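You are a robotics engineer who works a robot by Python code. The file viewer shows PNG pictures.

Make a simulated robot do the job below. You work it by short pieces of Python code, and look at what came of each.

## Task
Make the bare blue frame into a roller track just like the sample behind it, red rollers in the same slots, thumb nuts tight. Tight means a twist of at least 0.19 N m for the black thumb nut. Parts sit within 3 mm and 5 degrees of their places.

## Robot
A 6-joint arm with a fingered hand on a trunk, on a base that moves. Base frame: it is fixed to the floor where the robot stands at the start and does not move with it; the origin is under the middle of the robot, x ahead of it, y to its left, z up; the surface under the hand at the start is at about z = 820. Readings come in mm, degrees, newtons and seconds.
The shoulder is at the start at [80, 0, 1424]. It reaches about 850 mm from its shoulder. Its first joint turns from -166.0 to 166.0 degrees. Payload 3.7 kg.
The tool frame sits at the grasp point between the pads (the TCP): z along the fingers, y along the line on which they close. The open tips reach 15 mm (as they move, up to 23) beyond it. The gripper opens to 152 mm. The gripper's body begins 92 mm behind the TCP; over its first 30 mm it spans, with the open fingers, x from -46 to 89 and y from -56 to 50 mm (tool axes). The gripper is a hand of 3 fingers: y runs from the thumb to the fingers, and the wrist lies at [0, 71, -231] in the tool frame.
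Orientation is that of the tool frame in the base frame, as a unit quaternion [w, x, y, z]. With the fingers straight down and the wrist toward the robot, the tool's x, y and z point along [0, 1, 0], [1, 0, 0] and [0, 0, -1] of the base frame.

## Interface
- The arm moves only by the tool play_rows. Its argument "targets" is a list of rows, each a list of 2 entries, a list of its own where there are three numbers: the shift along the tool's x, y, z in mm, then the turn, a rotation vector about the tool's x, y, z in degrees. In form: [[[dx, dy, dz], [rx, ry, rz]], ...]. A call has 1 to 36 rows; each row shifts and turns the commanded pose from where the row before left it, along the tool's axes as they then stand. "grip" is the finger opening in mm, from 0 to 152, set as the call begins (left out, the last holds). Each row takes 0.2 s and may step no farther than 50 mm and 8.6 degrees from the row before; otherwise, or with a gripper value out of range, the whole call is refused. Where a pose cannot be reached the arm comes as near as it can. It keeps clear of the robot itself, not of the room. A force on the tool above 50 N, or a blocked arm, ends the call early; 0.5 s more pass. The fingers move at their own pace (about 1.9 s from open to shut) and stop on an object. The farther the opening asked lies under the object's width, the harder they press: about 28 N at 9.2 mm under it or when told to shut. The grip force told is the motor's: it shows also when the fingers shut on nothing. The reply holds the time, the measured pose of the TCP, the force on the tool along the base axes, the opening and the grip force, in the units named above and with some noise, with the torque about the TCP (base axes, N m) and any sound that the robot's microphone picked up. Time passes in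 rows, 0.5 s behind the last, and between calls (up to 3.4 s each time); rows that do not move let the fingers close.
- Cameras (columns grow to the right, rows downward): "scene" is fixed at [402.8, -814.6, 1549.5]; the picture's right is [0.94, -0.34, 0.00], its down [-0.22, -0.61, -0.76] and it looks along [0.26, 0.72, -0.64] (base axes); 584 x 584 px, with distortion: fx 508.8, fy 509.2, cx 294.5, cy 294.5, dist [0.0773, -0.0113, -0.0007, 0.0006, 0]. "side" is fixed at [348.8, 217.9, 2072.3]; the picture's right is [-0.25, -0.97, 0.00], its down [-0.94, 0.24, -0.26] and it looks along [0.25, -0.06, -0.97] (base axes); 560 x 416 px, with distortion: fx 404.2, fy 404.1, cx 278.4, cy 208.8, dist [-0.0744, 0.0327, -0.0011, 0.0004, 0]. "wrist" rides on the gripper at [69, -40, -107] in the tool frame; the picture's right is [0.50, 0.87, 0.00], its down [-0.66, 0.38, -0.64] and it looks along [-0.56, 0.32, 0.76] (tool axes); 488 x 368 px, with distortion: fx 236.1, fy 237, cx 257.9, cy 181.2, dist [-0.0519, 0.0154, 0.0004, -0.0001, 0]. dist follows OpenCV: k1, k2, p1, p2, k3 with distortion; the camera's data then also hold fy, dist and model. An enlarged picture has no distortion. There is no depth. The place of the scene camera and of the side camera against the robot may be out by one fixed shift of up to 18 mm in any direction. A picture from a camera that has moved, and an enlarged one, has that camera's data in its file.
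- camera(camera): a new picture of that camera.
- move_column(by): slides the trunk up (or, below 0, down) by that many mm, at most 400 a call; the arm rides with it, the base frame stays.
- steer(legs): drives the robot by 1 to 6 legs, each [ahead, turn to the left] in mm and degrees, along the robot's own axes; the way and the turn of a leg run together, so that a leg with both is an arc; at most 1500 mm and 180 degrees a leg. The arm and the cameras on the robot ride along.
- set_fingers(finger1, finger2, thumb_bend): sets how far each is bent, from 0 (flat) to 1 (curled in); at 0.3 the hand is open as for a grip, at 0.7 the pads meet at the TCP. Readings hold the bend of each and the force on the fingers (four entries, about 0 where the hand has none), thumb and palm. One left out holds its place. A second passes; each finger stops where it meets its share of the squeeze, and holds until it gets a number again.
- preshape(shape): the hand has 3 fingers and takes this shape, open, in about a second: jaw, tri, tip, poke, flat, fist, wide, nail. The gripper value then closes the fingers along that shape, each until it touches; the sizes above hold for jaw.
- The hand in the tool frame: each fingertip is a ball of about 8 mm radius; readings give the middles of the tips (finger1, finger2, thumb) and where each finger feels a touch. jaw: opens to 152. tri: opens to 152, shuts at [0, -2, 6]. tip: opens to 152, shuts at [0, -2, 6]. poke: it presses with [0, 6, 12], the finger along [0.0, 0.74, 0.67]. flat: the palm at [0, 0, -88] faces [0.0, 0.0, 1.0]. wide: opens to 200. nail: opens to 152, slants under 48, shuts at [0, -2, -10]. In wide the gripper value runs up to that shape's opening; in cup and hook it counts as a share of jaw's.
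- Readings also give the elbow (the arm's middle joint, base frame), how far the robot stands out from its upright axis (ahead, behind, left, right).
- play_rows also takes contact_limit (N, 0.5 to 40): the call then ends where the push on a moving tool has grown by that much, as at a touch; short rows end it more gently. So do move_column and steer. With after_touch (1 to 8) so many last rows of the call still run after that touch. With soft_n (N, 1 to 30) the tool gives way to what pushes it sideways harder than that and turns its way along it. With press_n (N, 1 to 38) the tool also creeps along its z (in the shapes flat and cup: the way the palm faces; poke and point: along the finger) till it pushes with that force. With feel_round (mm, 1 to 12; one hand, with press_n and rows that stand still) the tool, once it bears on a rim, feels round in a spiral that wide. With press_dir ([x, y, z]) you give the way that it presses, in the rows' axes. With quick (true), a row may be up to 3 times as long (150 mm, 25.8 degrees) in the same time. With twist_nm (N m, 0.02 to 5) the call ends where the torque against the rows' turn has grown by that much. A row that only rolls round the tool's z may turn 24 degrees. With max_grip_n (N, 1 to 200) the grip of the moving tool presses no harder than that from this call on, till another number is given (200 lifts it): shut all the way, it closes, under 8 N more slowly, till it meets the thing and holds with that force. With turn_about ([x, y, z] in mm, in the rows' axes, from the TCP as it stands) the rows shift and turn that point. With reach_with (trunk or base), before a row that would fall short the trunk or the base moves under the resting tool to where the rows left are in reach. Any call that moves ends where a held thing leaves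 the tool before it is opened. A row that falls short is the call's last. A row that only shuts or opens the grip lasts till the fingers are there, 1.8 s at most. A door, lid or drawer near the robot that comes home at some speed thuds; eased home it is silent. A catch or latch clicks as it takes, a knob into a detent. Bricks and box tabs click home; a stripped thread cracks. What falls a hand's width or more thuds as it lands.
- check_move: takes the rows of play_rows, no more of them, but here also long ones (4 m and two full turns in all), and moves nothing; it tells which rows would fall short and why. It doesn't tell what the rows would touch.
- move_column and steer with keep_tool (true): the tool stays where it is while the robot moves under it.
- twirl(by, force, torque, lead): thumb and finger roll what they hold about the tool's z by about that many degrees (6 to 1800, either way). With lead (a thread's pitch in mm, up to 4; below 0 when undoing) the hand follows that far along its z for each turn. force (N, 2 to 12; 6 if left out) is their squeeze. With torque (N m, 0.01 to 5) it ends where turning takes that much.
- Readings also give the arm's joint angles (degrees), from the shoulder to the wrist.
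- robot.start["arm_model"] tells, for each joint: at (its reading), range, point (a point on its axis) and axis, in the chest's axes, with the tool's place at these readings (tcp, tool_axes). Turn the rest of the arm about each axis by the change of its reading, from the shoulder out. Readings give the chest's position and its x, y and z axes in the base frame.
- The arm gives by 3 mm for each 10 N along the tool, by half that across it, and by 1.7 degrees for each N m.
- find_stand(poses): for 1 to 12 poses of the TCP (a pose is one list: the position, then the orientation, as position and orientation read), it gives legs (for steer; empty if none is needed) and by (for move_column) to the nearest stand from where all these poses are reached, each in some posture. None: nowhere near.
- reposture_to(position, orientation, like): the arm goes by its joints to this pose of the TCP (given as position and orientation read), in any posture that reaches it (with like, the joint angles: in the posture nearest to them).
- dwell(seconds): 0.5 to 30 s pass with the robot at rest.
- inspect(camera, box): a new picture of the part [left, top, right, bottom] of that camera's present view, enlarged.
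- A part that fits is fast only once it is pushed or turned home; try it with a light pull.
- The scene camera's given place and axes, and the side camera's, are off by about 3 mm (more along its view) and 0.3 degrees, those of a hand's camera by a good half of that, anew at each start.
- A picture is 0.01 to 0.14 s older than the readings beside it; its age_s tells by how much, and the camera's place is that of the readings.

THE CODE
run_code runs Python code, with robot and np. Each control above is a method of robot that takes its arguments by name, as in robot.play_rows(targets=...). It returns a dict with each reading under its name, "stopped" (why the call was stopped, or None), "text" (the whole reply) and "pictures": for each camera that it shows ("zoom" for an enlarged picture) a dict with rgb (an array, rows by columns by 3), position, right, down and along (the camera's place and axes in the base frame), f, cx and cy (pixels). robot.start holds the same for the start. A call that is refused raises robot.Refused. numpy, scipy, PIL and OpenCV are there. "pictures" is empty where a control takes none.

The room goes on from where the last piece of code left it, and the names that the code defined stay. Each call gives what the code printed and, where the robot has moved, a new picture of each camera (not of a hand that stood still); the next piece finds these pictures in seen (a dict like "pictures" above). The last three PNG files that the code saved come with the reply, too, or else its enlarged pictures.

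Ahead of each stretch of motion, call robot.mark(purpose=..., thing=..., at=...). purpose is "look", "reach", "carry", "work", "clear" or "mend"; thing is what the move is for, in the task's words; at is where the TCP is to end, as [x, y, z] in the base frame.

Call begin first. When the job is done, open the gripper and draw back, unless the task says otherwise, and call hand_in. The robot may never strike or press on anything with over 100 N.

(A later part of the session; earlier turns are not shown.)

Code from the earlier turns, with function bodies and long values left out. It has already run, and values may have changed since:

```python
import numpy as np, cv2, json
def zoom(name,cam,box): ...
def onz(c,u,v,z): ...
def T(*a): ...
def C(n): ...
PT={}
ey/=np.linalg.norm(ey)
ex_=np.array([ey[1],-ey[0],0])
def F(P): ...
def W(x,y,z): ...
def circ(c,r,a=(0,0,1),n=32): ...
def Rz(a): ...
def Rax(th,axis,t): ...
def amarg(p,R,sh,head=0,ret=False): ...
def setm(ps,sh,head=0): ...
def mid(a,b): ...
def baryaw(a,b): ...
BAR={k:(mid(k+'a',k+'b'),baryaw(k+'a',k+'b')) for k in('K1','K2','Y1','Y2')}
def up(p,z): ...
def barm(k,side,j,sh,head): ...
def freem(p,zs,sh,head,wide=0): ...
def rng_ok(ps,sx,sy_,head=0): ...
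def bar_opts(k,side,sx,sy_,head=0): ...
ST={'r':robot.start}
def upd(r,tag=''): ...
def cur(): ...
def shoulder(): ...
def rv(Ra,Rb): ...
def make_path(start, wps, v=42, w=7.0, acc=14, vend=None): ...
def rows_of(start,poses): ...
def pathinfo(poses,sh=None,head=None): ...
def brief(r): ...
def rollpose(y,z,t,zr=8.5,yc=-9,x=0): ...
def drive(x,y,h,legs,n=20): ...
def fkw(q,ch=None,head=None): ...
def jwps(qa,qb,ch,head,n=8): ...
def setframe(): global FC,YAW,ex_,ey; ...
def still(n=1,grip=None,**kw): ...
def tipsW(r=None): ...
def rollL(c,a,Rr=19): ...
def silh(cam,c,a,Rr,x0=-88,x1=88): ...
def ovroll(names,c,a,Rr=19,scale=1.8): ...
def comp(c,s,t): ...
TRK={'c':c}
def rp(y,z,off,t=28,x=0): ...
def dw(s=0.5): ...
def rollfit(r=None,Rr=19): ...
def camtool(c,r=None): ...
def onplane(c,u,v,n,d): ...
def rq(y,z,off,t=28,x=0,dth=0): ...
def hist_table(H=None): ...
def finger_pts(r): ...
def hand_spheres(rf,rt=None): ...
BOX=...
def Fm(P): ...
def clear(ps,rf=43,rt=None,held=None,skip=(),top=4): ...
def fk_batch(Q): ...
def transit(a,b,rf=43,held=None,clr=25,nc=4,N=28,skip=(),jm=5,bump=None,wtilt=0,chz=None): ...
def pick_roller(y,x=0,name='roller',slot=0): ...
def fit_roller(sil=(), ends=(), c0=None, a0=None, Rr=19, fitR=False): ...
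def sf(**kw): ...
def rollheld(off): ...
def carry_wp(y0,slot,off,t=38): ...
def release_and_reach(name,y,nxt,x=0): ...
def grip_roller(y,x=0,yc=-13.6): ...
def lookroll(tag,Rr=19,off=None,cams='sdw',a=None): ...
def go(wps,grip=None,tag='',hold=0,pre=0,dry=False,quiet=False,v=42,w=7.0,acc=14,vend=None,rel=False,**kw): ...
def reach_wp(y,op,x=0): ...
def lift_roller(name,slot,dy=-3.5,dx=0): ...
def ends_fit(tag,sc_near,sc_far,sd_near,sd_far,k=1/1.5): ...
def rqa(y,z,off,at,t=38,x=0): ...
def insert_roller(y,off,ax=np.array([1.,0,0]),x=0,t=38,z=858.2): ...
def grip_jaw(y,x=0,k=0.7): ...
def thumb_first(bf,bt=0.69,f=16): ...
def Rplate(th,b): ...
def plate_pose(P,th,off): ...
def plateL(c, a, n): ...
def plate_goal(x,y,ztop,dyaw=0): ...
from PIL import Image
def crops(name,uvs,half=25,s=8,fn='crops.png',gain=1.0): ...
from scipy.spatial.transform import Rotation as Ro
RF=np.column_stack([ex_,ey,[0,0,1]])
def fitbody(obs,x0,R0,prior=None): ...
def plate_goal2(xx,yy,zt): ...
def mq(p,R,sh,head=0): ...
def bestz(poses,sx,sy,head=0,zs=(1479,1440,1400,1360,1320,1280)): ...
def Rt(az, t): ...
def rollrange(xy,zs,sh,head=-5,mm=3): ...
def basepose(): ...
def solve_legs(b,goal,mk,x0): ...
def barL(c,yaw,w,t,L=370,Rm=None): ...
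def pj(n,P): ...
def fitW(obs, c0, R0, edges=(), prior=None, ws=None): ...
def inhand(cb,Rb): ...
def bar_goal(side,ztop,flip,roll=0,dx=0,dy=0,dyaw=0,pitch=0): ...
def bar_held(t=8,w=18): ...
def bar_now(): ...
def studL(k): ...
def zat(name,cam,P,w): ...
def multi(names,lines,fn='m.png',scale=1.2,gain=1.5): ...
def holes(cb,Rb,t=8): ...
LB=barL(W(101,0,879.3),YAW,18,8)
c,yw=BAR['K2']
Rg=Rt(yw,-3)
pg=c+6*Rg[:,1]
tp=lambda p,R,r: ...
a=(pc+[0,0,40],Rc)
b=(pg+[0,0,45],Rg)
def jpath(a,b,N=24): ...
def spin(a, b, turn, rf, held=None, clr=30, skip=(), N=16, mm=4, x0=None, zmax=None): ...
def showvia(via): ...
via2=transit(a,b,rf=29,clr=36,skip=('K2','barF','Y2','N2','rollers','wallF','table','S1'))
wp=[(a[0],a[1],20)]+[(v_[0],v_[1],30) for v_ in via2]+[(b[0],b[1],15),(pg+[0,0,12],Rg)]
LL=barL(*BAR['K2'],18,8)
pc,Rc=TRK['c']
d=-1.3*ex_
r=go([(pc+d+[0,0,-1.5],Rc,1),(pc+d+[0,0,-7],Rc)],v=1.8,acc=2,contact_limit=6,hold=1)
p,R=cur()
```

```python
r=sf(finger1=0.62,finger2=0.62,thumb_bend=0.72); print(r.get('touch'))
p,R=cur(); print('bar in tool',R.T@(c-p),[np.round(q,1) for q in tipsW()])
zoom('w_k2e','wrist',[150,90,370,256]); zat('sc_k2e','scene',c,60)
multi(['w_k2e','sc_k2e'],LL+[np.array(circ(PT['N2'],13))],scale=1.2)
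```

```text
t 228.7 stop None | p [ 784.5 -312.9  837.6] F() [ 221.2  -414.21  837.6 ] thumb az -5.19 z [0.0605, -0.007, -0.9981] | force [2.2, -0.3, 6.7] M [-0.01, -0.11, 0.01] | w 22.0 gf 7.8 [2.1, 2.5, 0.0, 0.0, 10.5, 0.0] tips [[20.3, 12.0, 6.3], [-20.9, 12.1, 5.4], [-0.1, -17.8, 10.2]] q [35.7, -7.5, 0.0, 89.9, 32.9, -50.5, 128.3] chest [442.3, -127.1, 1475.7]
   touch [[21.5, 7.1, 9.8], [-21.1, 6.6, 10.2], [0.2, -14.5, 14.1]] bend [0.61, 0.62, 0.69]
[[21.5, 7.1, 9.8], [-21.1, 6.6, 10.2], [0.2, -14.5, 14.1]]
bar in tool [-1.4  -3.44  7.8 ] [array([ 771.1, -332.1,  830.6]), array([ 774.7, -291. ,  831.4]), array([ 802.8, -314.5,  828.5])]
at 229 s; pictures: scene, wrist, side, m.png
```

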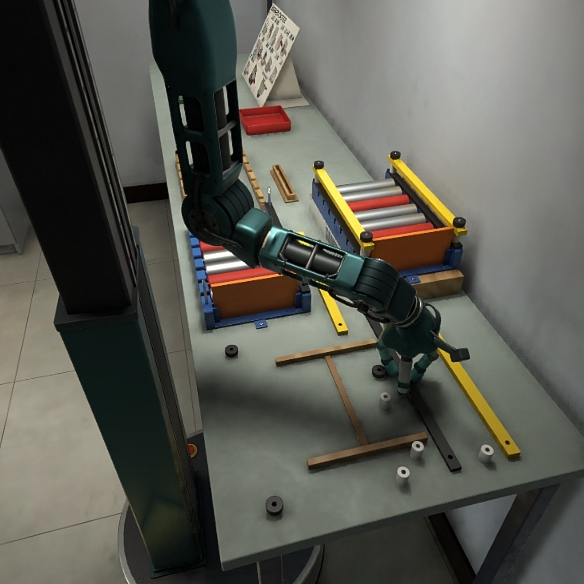

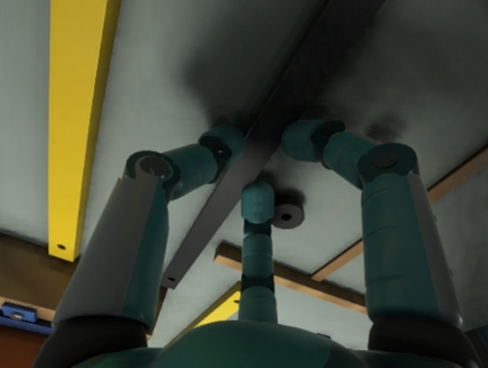

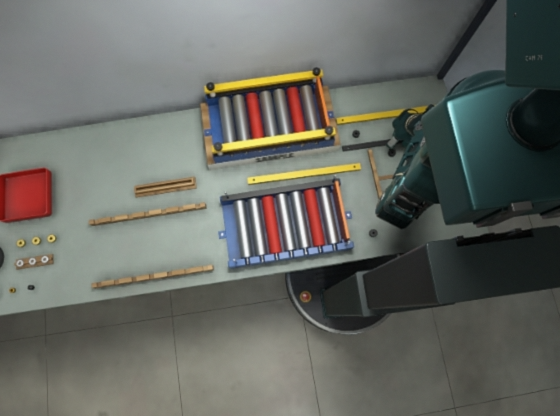

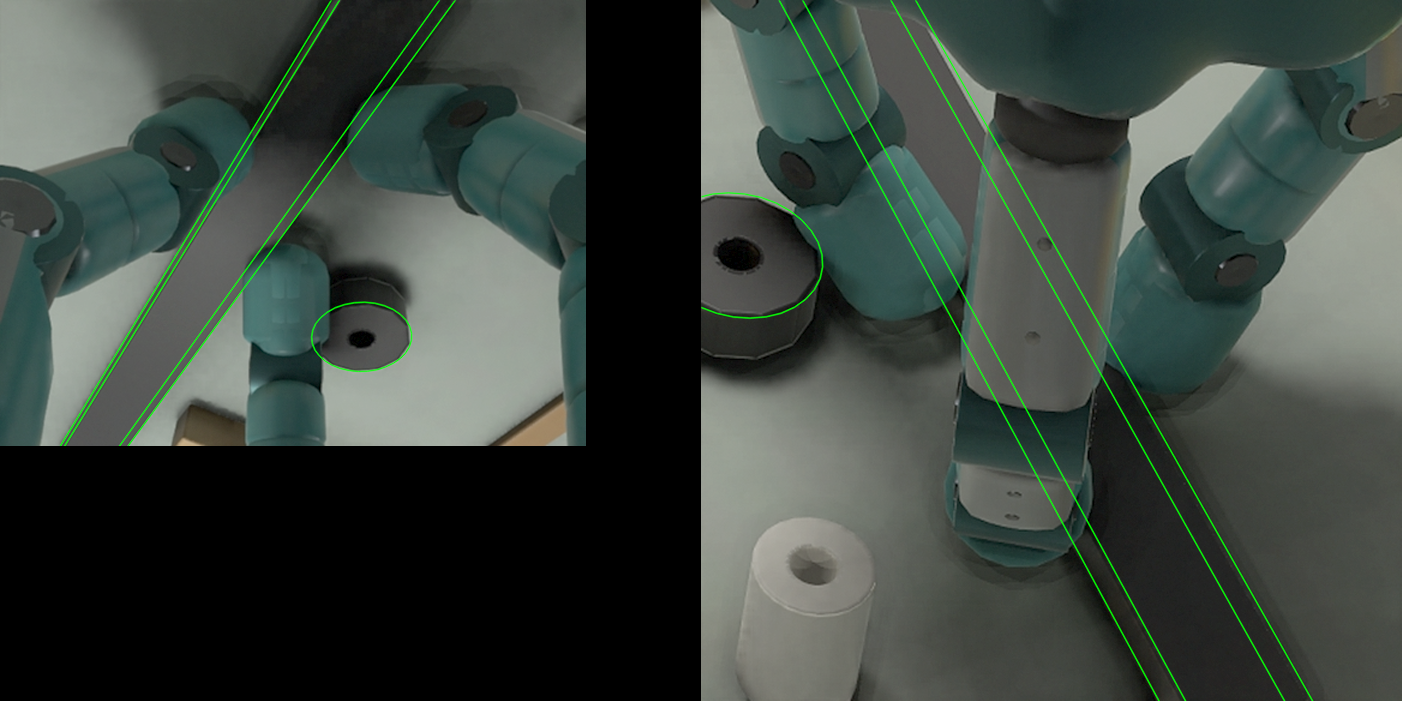

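```python
pc,Rc=TRK['c']
robot.mark(purpose='carry',thing='second black bar',at=[round(float(v),1) for v in W(-98,0,886)])
r=go([(pc+[0,0,26],Rc)],v=7,acc=4,hold=1); print(r.get('touch'))
zoom('w_k2f','wrist',[150,90,370,256]); zoom('w_k2g','wrist',[130,240,210,300]); zoom('w_k2h','wrist',[290,0,410,90])
p,R=cur(); c0=np.r_[c[:2],c[2]+p[2]-837.6]
zat('sc_k2f','scene',c0+Rz(yw)@[0,-170,0],50); zat('sc_k2g','scene',c0+Rz(yw)@[0,170,0],50); zat('sd_k2g','side',c0+Rz(yw)@[0,170,0],50)
multi(['w_k2f','w_k2g','w_k2h','sc_k2f','sc_k2g','sd_k2g'],barL(c0,yw,18,8),scale=1)
```

```text
t 230.0 stop None | p [ 781.9 -312.2  861.5] F() [ 218.55 -413.75  861.5 ] thumb az -5.19 z [0.0507, -0.0051, -0.9987] | force [-0.2, -0.4, -1.2] M [0.0, -0.01, 0.01] | w 20.1 gf 8.9 [4.0, 4.3, 0.1, 0.1, 8.3, 0.0] tips [[21.1, 12.5, 6.2], [-20.6, 11.9, 6.1], [-0.1, -15.7, 9.8]] q [35.8, -8.5, 0.0, 96.2, 30.5, -55.4, 131.9] chest [442.7, -127.5, 1475.7]
   n 6 stop None err [-1.81  1.38 -0.1 ] rot err [-0.08 -0.08 -0.09] | vs cmd [-1.81  1.38 -0.1 ]
[[22.6, 7.1, 16.4], [-21.6, 6.4, 15.6], [-0.5, -9.6, 12.1]]
at 230 s; pictures: scene, wrist, side, m.png
```

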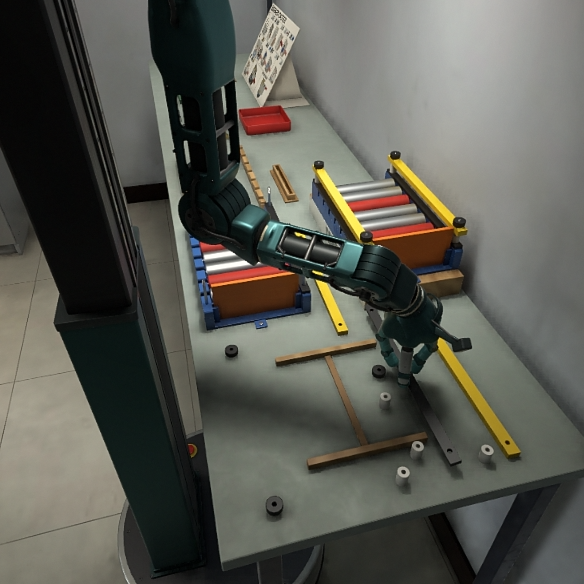

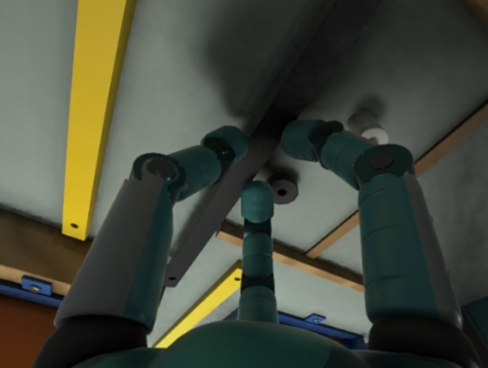

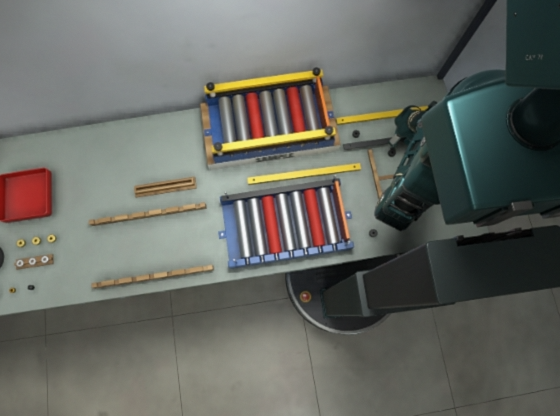

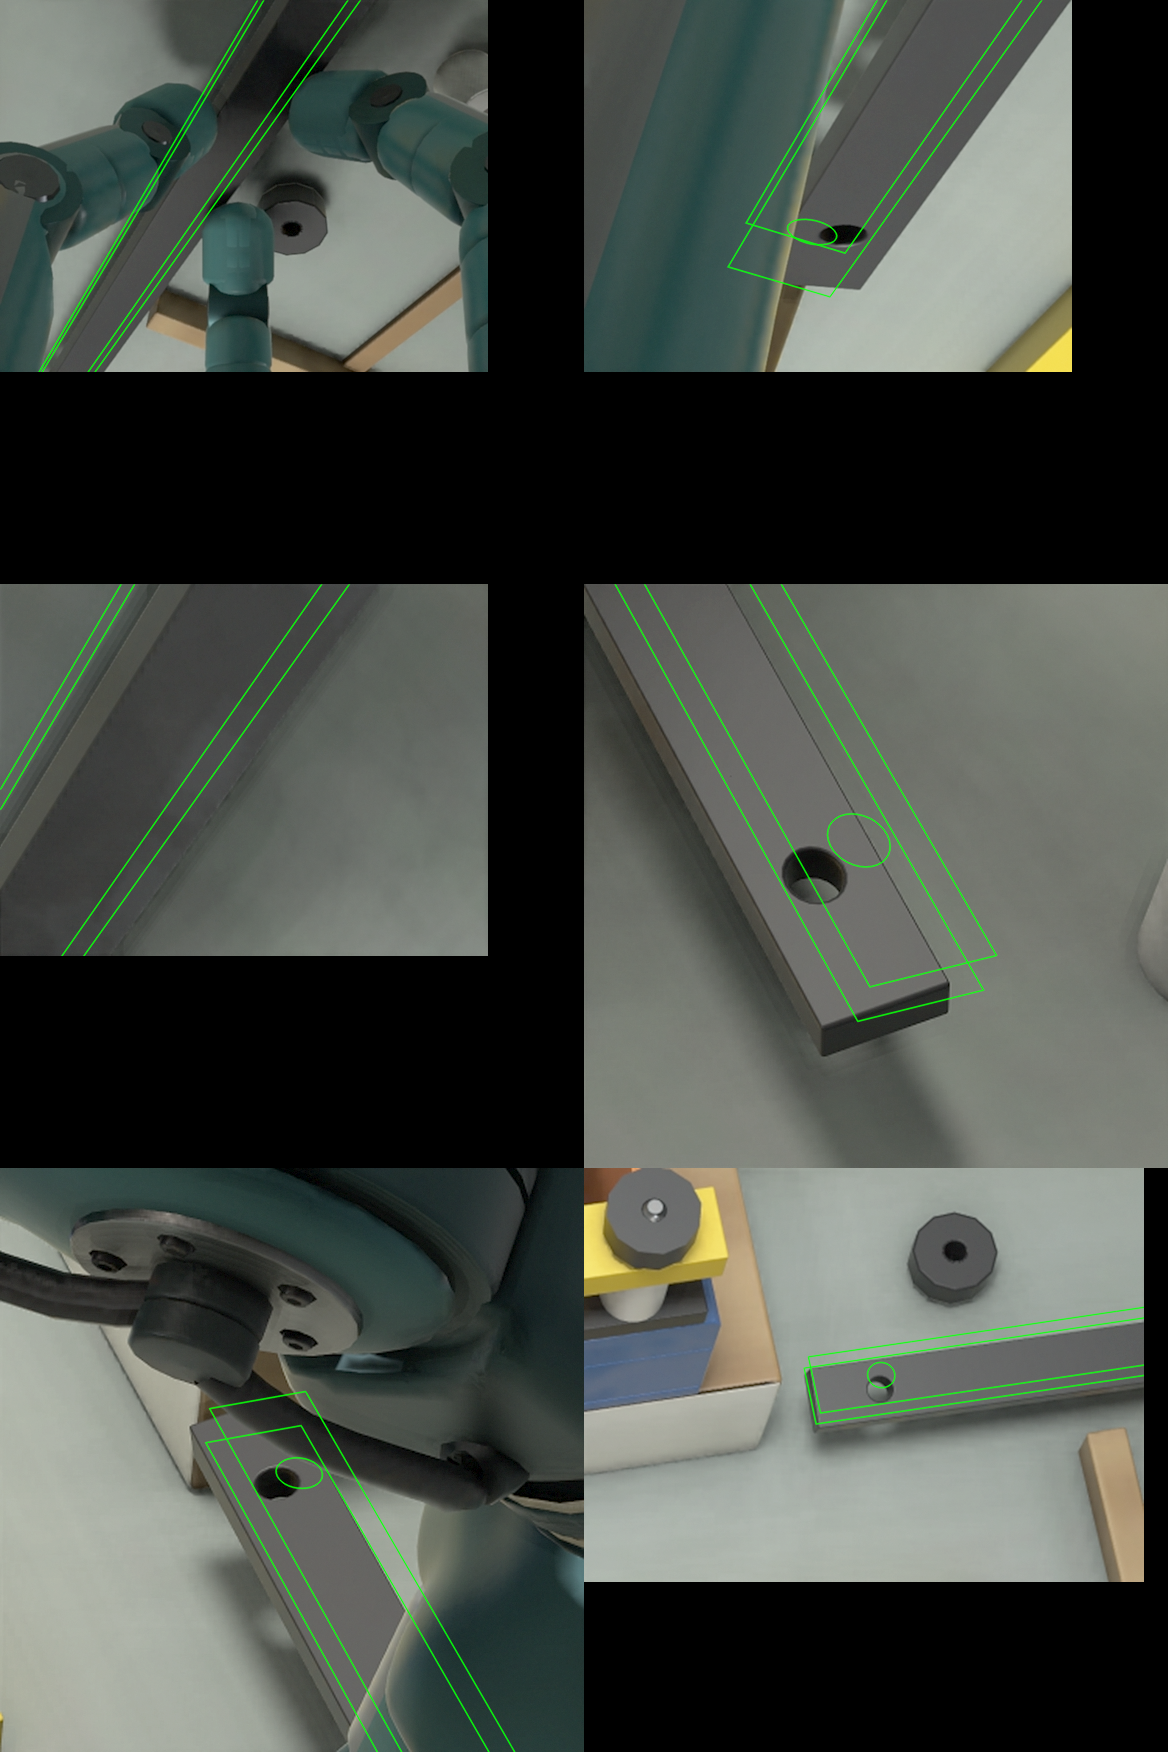

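```python
obs=[('sc_k2f',(0,-165,0),230.5,291),('sc_k2f',(-9,-185,0),236.5,443),('sc_k2f',(9,-185,0),365,397.5),('sc_k2f',(-9,-185,-8),238.5,473),('sc_k2f',(9,-185,-8),365,429),
('sc_k2g',(0,165,0),278,315),('sd_k2g',(0,165,0),296,220),('w_k2g',(0,165,0),259,236),('w_k2g',(-9,185,0),276,289.5)]
edges=[('w_k2h',(9,-20,0),(9,-60,0),191,0),('w_k2h',(9,-20,0),(9,-60,0),0,298),('w_k2h',(9,-20,-8),(9,-60,-8),161,0),('w_k2h',(9,-20,-8),(9,-60,-8),0,258),('w_k2g',(9,185,0),(-9,185,0),222,286)]
cb,Rb,rs=fitW(obs,c0,Rz(yw),edges); print(cb,np.degrees(Ro.from_matrix(Rb).as_euler('yxz')),np.round(rs,2))
BO,BR=inhand(cb,Rb); print(BO,BR)
rr=ST['r']
for q in rr['touch']+rr['fingertips']: print(np.round(BR.T@(np.array(q)-BO),1))
LB2=barL(cb,0,18,8,Rm=Rb)
multi(['w_k2f','w_k2g','w_k2h','sc_k2f'],LB2,scale=1)
```

```text
[ 783.64 -311.38  850.65] [-11.15   0.79  -5.4 ] [-0.17 -0.35  0.07  0.07  0.25  0.1  -0.37  0.07 -0.03 -0.06 -0.73 -0.33  0.97  0.59 -0.56 -0.34 -0.5   0.07 -0.08  0.43 -0.49  0.01 -0.2 ]
[-0.98 -1.11 10.92] [[ 0.01 -1.    0.01]
 [-0.99 -0.    0.14]
 [-0.14 -0.01 -0.99]]
[ -8.8 -23.7  -3.9]
[-8.2 20.5 -3.8]
[ 8.2 -0.5 -2.4]
[-12.7 -22.1   6.9]
[-12.3  19.6   6.4]
[14.6 -0.8 -1. ]
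at 230 s; pictures: m.png
```

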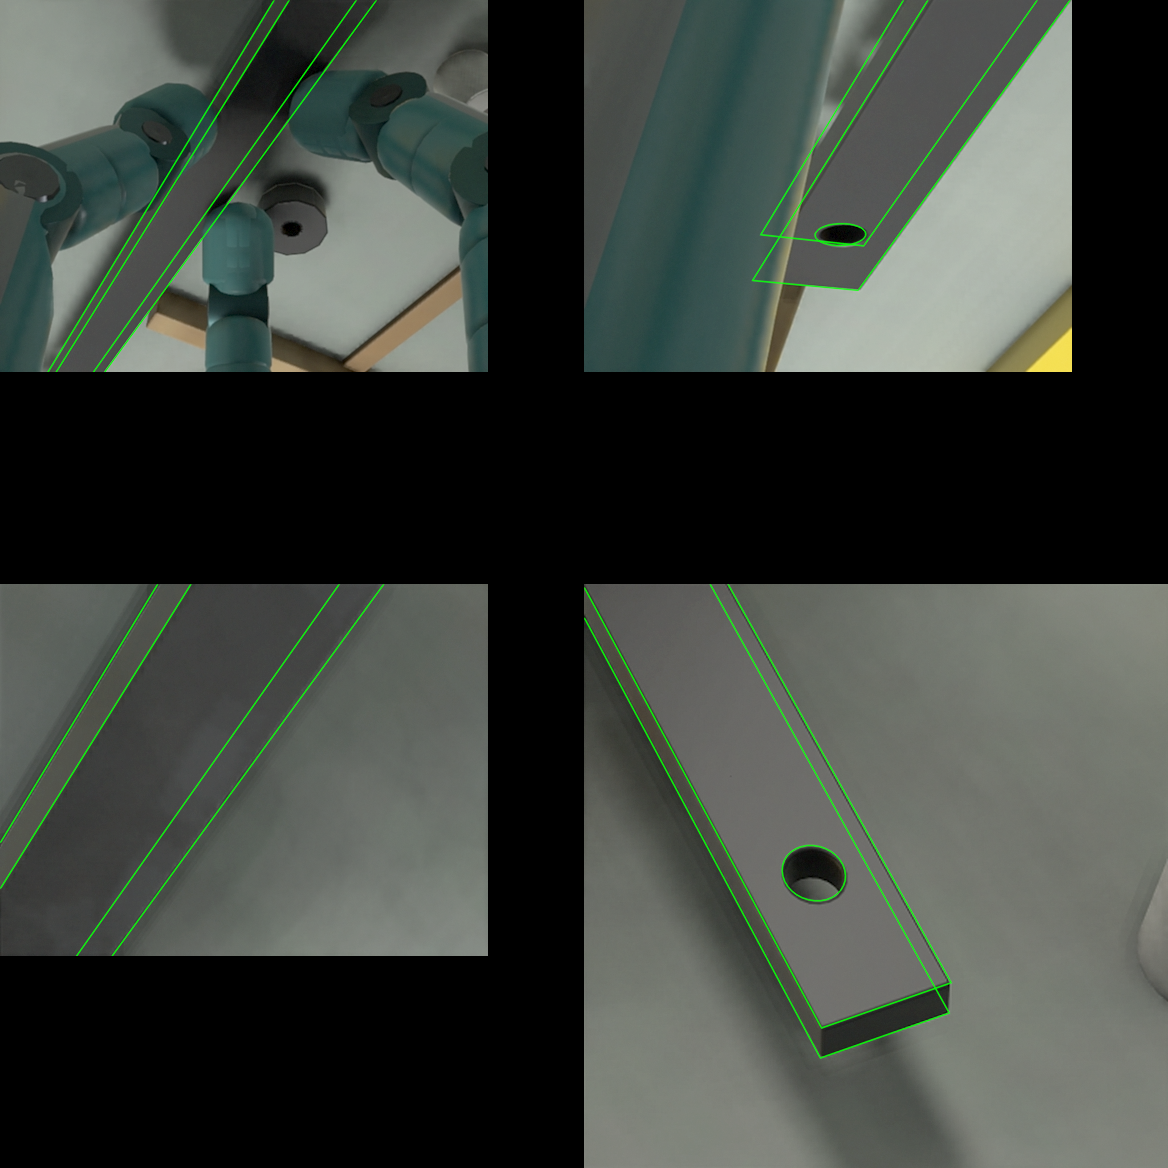

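```python
held=bar_held(); BOX.pop('K2',None)
g=bar_goal(-1,946.6,True); print(g,mq(*g,*shoulder()))
pc,Rc=TRK['c']
a2=(pc+[-4,0,18],Rz(2)@Rc)
b=(g[0]+[8,0,14],Rz(-2)@g[1]); print(mq(*b,*shoulder()))
via=transit(a2,b,rf=24,held=held,clr=24)
showvia(via)
wp=[(a2[0],a2[1],10)]+[(v_[0],v_[1],30) for v_ in via]+[(b[0],b[1],10),g]
ps=go(wp,v=30,w=7,acc=8,dry=True)
print(clear(ps[:-3],rf=24,held=held,top=8))
for p_,R_ in ps: 
    e=[F(p_+R_@(BO+BR@np.array([0,s,-8]))) for s in (-185,185)]
    print(np.round(p_),round(mq(p_,R_,*shoulder())[0],1),np.round(e[0]),np.round(e[1]))
```

```text
(array([501.08, 129.87, 957.57]), array([[ 0.08,  0.99,  0.14],
       [ 1.  , -0.09,  0.  ],
       [ 0.01,  0.14, -0.99]])) (np.float64(8.221864371254668), array([ -93.94,   -4.96,    0.  ,  116.45,   33.33, -106.78,  102.44]))
(np.float64(5.752671082413428), array([ -92.22,   -4.44,    0.  ,  119.06,   33.86, -109.25,  104.49]))
[ 772. -291.  905.] 10 [ 0.03 -0.03 -1.  ] 17.2 [ 35. -11.   0. 108.  32. -71. 124.]
[ 768. -263.  935.] 23 [ 0.02 -0.06 -1.  ] 14.6 [ 31. -12.   0. 116.  33. -82. 119.]
[ 763. -231.  965.] 36 [ 0.01 -0.08 -1.  ] 12.3 [ 25. -13.   0. 124.  33. -91. 117.]
[ 756. -196.  992.] 48 [ 0.02 -0.11 -0.99] 10.3 [ 18. -14.   0. 131.  33. -99. 116.]
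[ 747. -157. 1010.] 60 [ 0.03 -0.14 -0.99] 8.4 [   8.  -14.    0.  137.   33. -105.  116.]
[ 735. -115. 1021.] 73 [ 0.06 -0.15 -0.99] 6.6 [  -4.  -15.    0.  140.   32. -108.  117.]
[ 719.  -73. 1026.] 86 [ 0.09 -0.15 -0.98] 5.2 [ -17.  -16.    0.  142.   31. -110.  117.]
[ 696.  -32. 1026.] 99 [ 0.12 -0.14 -0.98] 5.0 [ -31.  -16.    0.  142.   31. -110.  117.]
[ 667.    5. 1022.] 112 [ 0.14 -0.12 -0.98] 5.3 [ -44.  -16.    0.  141.   30. -110.  117.]
[ 633.   35. 1015.] 126 [ 0.15 -0.09 -0.98] 5.6 [ -57.  -16.    0.  139.   31. -109.  116.]
[ 598.   60. 1005.] 140 [ 0.16 -0.06 -0.99] 5.8 [ -68.  -14.    0.  136.   31. -109.  114.]
[563.  85. 993.] 153 [ 0.16 -0.04 -0.99] 5.9 [ -79.  -12.    0.  131.   32. -109.  111.]
n=30 margin 4.9 at row 16 q=[ -30.  -16.    0.  142.   31. -110.  117.] maxstep 7
every row is in reach
fingertips at the last pose, as now bent (base frame): [[516.0, 152.0, 950.0], [512.0, 110.0, 950.0], [487.0, 133.0, 943.0]]
[('sample', (10.4, 1, 59)), ('table', (20.4, 0, 41)), ('N2', (20.8, 0, 23)), ('studA', (21.2, 26, 58)), ('plate', (22.5, 6, 59)), ('sampleTop', (22.8, 14, 46)), ('studB', (25.9, 6, 59)), ('S1', (26.6, 0, 9))]
[ 782. -314.  868.] 18.6 [ 224. -599.  847.] [ 220. -229.  853.]
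[ 779. -311.  882.] 18.6 [ 229. -597.  861.] [ 208. -227.  865.]
[ 776. -303.  892.] 18.7 [ 241. -587.  873.] [ 188. -220.  872.]
[ 772. -291.  905.] 17.2 [ 257. -571.  890.] [ 162. -213.  882.]
[ 770. -277.  920.] 15.7 [ 274. -551.  907.] [ 137. -207.  895.]
[ 768. -262.  936.] 14.3 [ 290. -526.  925.] [ 114. -201.  909.]
[ 765. -245.  952.] 13.1 [ 304. -499.  943.] [  91. -197.  923.]
[ 762. -228.  968.] 11.9 [ 316. -468.  960.] [  69. -193.  937.]
[ 759. -209.  982.] 10.7 [ 326. -434.  976.] [  48. -191.  950.]
[ 754. -188.  995.] 9.6 [ 333. -397.  990.] [  28. -189.  962.]
[ 749. -167. 1005.] 8.5 [ 337. -357. 1001.] [  10. -187.  972.]
[ 744. -145. 1013.] 7.5 [ 339. -316. 1009.] [  -7. -186.  979.]
[ 737. -123. 1019.] 6.7 [ 337. -274. 1015.] [ -22. -186.  985.]
[ 729. -101. 1023.] 6.1 [ 331. -230. 1019.] [ -35. -186.  989.]
[ 720.  -78. 1025.] 5.4 [ 321. -187. 1022.] [ -48. -187.  991.]
[ 709.  -56. 1026.] 5.0 [ 307. -144. 1022.] [ -59. -188.  992.]
[ 697.  -36. 1026.] 4.9 [ 289. -103. 1021.] [ -69. -190.  992.]
[ 683.  -16. 1024.] 5.2 [ 267.  -64. 1019.] [ -79. -193.  991.]
[ 668.    2. 1022.] 5.3 [ 241.  -27. 1016.] [ -87. -197.  990.]
[ 651.   18. 1019.] 5.5 [ 212.    7. 1012.] [ -93. -201.  988.]
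[ 634.   33. 1015.] 5.6 [ 180.   37. 1007.] [ -99. -205.  985.]
[ 617.   47. 1010.] 5.8 [ 146.   65. 1001.] [-102. -209.  982.]
[ 599.   60. 1005.] 5.9 [110.  90. 994.] [-104. -212.  978.]
[581.  72. 999.] 5.9 [ 72. 113. 986.] [-104. -212.  974.]
[563.  86. 992.] 6.0 [ 33. 134. 978.] [-104. -210.  969.]
[544. 101. 985.] 6.0 [ -8. 154. 969.] [-103. -204.  963.]
[526. 116. 978.] 5.9 [-48. 171. 961.] [-101. -195.  958.]
[513. 127. 973.] 5.8 [-79. 183. 954.] [-100. -187.  954.]
[504. 130. 963.] 7.3 [-95. 185. 944.] [-100. -185.  944.]
[501. 130. 958.] 8.2 [-101.  185.  939.] [-101. -185.  939.]
at 230 s; pictures: scene, wrist, side
```

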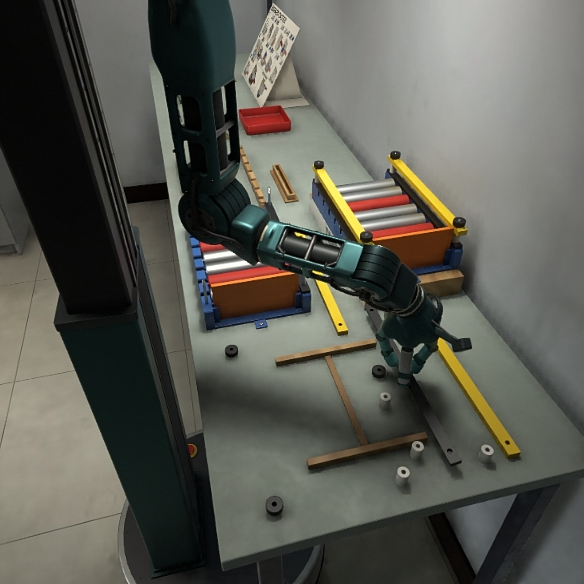

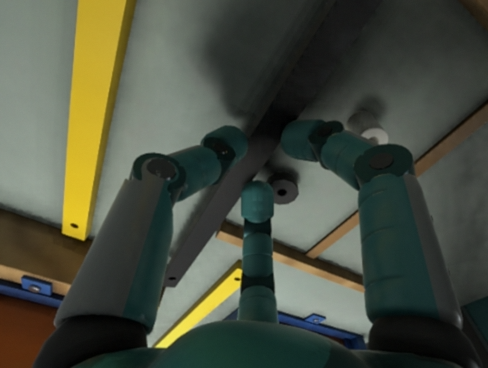

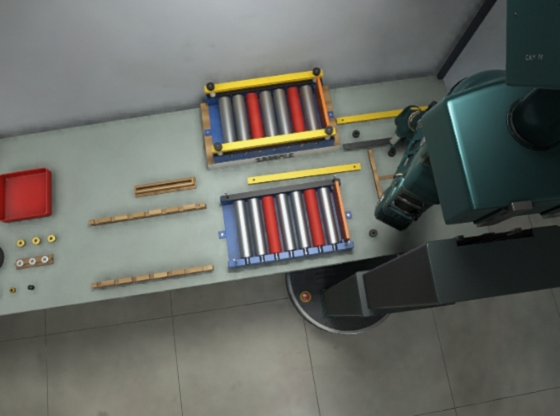

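```python
r=go(wp,v=30,w=7,acc=7,hold=1); print(r.get('touch'))
cb,Rb=bar_now(); print(holes(cb,Rb))
zat('sd_A1','side',PT['At'],50); zat('sd_D1','side',PT['Dt'],50); zat('sc_A1','scene',PT['At'],50); zat('sc_D1','scene',PT['Dt'],50); zoom('w_A1','wrist',[130,240,210,300])
LB=barL(cb,0,18,8,Rm=Rb)+studL('A')+studL('D')
multi(['sd_A1','sd_D1','sc_A1','w_A1'],LB,scale=1)
```

```text
t 236.3 stop None | p [501.4 132.9 955.8] F() [-101.43    3.87  955.8 ] thumb az 175.01 z [0.148, -0.005, -0.989] | force [0.9, 1.6, -1.2] M [-0.05, 0.03, 0.02] | w 19.9 gf 7.5 [3.9, 4.2, 0.0, 0.0, 8.0, 0.0] tips [[21.1, 12.5, 6.2], [-20.6, 11.5, 5.4], [-0.2, -16.2, 11.5]] q [-94.2, -4.6, 0.0, 115.6, 33.0, -106.5, 102.5] chest [442.7, -127.5, 1475.7]
   n 31 stop None err [ 0.32  3.03 -1.77] rot err [-0.34 -0.25 -0.05] | vs cmd [ 0.32  3.03 -1.77]
[[21.6, 6.9, 16.8], [-22.2, 8.0, 15.8], [-0.6, -10.6, 11.8]]
[array([-100.72,  167.93,  935.92]), array([-101.02, -162.06,  937.75])]
at 236 s; pictures: scene, wrist, side, m.png
```

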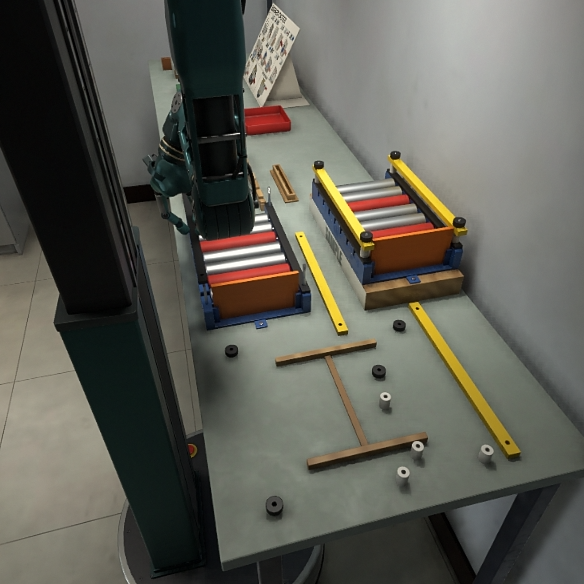

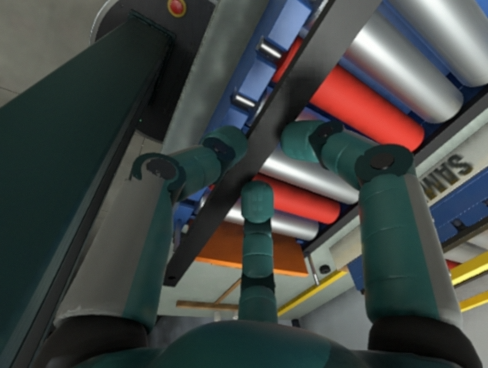

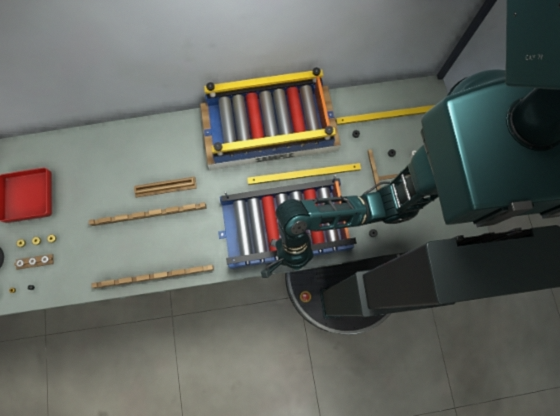

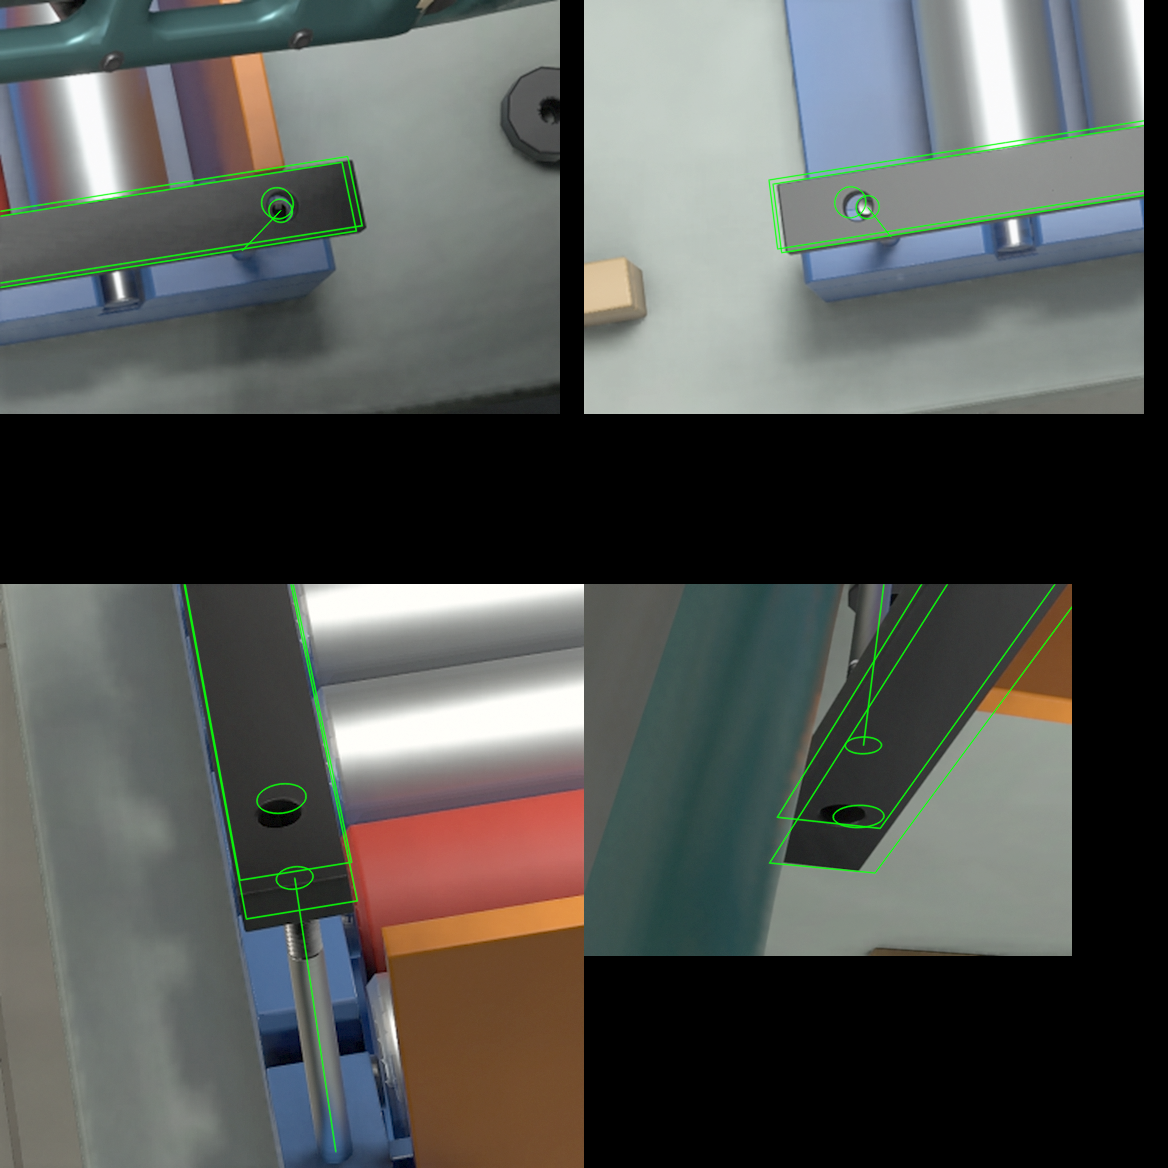

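```python
crops('sd_A1',[(279,207)],half=25,s=8,gain=2.2,fn='c1.png'); crops('sd_D1',[(273,206)],half=25,s=8,gain=1.3,fn='c2.png'); crops('sc_A1',[(279,228),(240,310),(347,292)],half=30,s=6,gain=2.4,fn='c3.png')
ims=[Image.open(f) for f in ('c1.png','c2.png','c3.png')]
o=Image.new('RGB',(1100,790)); o.paste(ims[0],(0,0)); o.paste(ims[1],(410,0)); o.paste(ims[2],(0,410)); o.save('m.png')
import os
for f in ('c1.png','c2.png','c3.png'): os.remove(f)
zoom('w_A2','wrist',[290,0,410,90]); multi(['sc_D1','w_A2'],LB)
o.save('m2.png')
```

```text
at 236 s; pictures: m.png, m2.png
```

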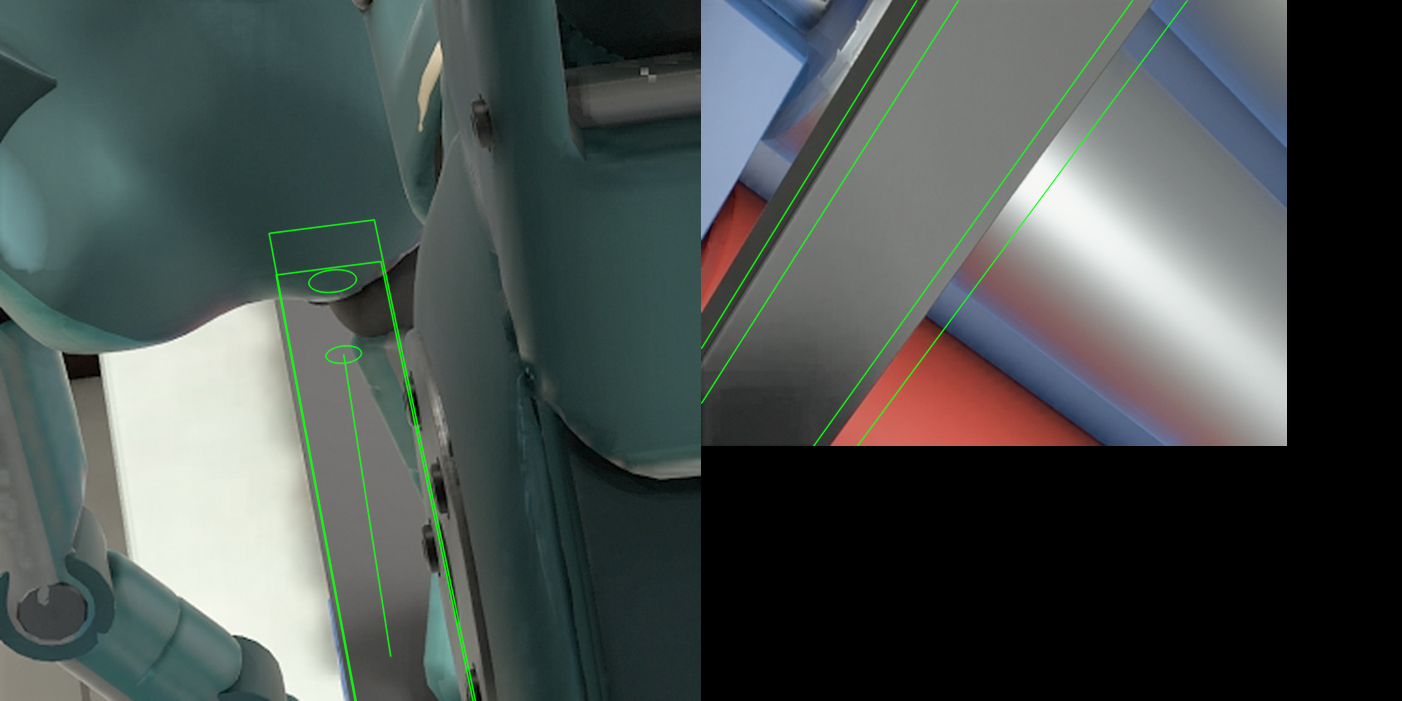

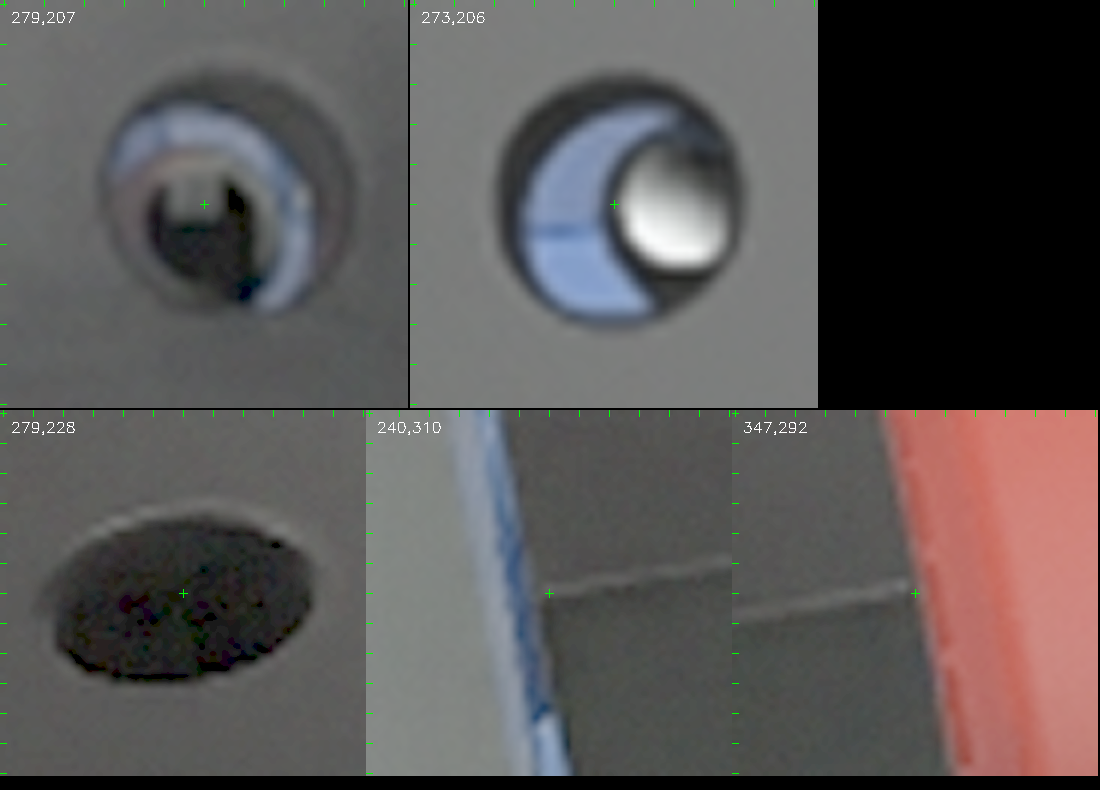

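```python
obs=[('sd_A1',(0,165,0),282,205.2),('sd_D1',(0,-165,0),273.8,205.6),('sc_A1',(0,165,0),278.3,227.7),('sc_A1',(9,185,0),238.8,310.3),('sc_A1',(-9,185,0),347.3,290.3)]
edges=[('w_A2',(9,-20,0),(9,-60,0),191,0),('w_A2',(9,-20,0),(9,-60,0),0,303),('w_A2',(9,-20,-8),(9,-60,-8),160,0),('w_A2',(-9,-20,0),(-9,-60,0),381,0),('w_A2',(-9,-20,0),(-9,-60,0),107,371)]
cb2,Rb2,rs=fitW(obs,cb,Rb,edges); print(np.round(rs,2)); print(holes(cb2,Rb2), np.degrees(Ro.from_matrix(RF.T@Rb2).as_euler('yxz')))
cb3,Rb3,rs=fitW(obs,cb,Rb,prior=lambda x:[x[3]*1.0]); print(np.round(rs,2)); print(holes(cb3,Rb3), np.degrees(Ro.from_matrix(RF.T@Rb3).as_euler('yxz')))
print(F(onz(C('sd_A1'),279,209.5,931.6)),F(onz(C('sd_D1'),280.5,206,931.6)))
```

```text
[ 0.05  0.16 -0.05  0.02  0.09  0.05 -0.23  0.04  0.21 -0.05 -0.11  0.19  0.01 -0.3   0.41]
[array([-101.22,  166.37,  932.03]), array([-101.52, -163.61,  936.11])] [  1.88   0.71 179.95]
[ 0.15  0.11 -0.16  0.02  0.09 -0.01 -0.2   0.05  0.24 -0.03  0.1 ]
[array([-101.48,  166.34,  933.86]), array([-101.52, -163.65,  936.25])] [  1.84   0.42 179.99]
[-100.71 -165.07  931.6 ] [-100.59  165.45  931.6 ]
at 236 s; pictures: none, as the robot has not moved
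```

```python
pc,Rc=TRK['c']
d=0.7*ex_-0.8*ey
r=go([(pc+d+[0,0,-0.5],Rc,0.5),(pc+d+[0,0,-11],Rc)],v=3.5,acc=3,contact_limit=3,hold=1); print(r.get('touch'))
cb,Rb=bar_now(); print(holes(cb,Rb))
zat('sd_A2','side',PT['At'],50); zat('sd_D2','side',PT['Dt'],50); zat('sc_A2','scene',PT['At'],50); zoom('w_A3','wrist',[130,240,210,300])
multi(['sd_A2','sd_D2','sc_A2','w_A3'],barL(cb,0,18,8,Rm=Rb),scale=1,gain=1.9)
```

```text
t 237.6 stop None | p [500.  131.2 943.7] F() [-102.67    2.05  943.7 ] thumb az 174.84 z [0.1467, -0.0037, -0.9892] | force [0.5, 0.1, -0.5] M [-0.01, -0.07, 0.04] | w 19.9 gf 7.9 [4.0, 4.2, 0.2, 0.0, 8.0, 0.0] tips [[21.1, 12.5, 6.2], [-20.6, 11.5, 5.4], [-0.2, -16.2, 11.5]] q [-94.1, -5.1, 0.0, 113.5, 32.7, -104.2, 101.0] chest [442.7, -127.5, 1475.7]
   n 5 stop None err [-1.7   2.19 -2.87] rot err [-0.25 -0.17 -0.21] | vs cmd [-1.7   2.19 -2.87]
[[21.6, 7.5, 16.2], [-22.2, 6.8, 16.2], [-0.6, -10.2, 12.1]]
[array([-101.54,  166.14,  924.07]), array([-102.73, -163.85,  925.39])]
at 238 s; pictures: scene, wrist, side, m.png
```

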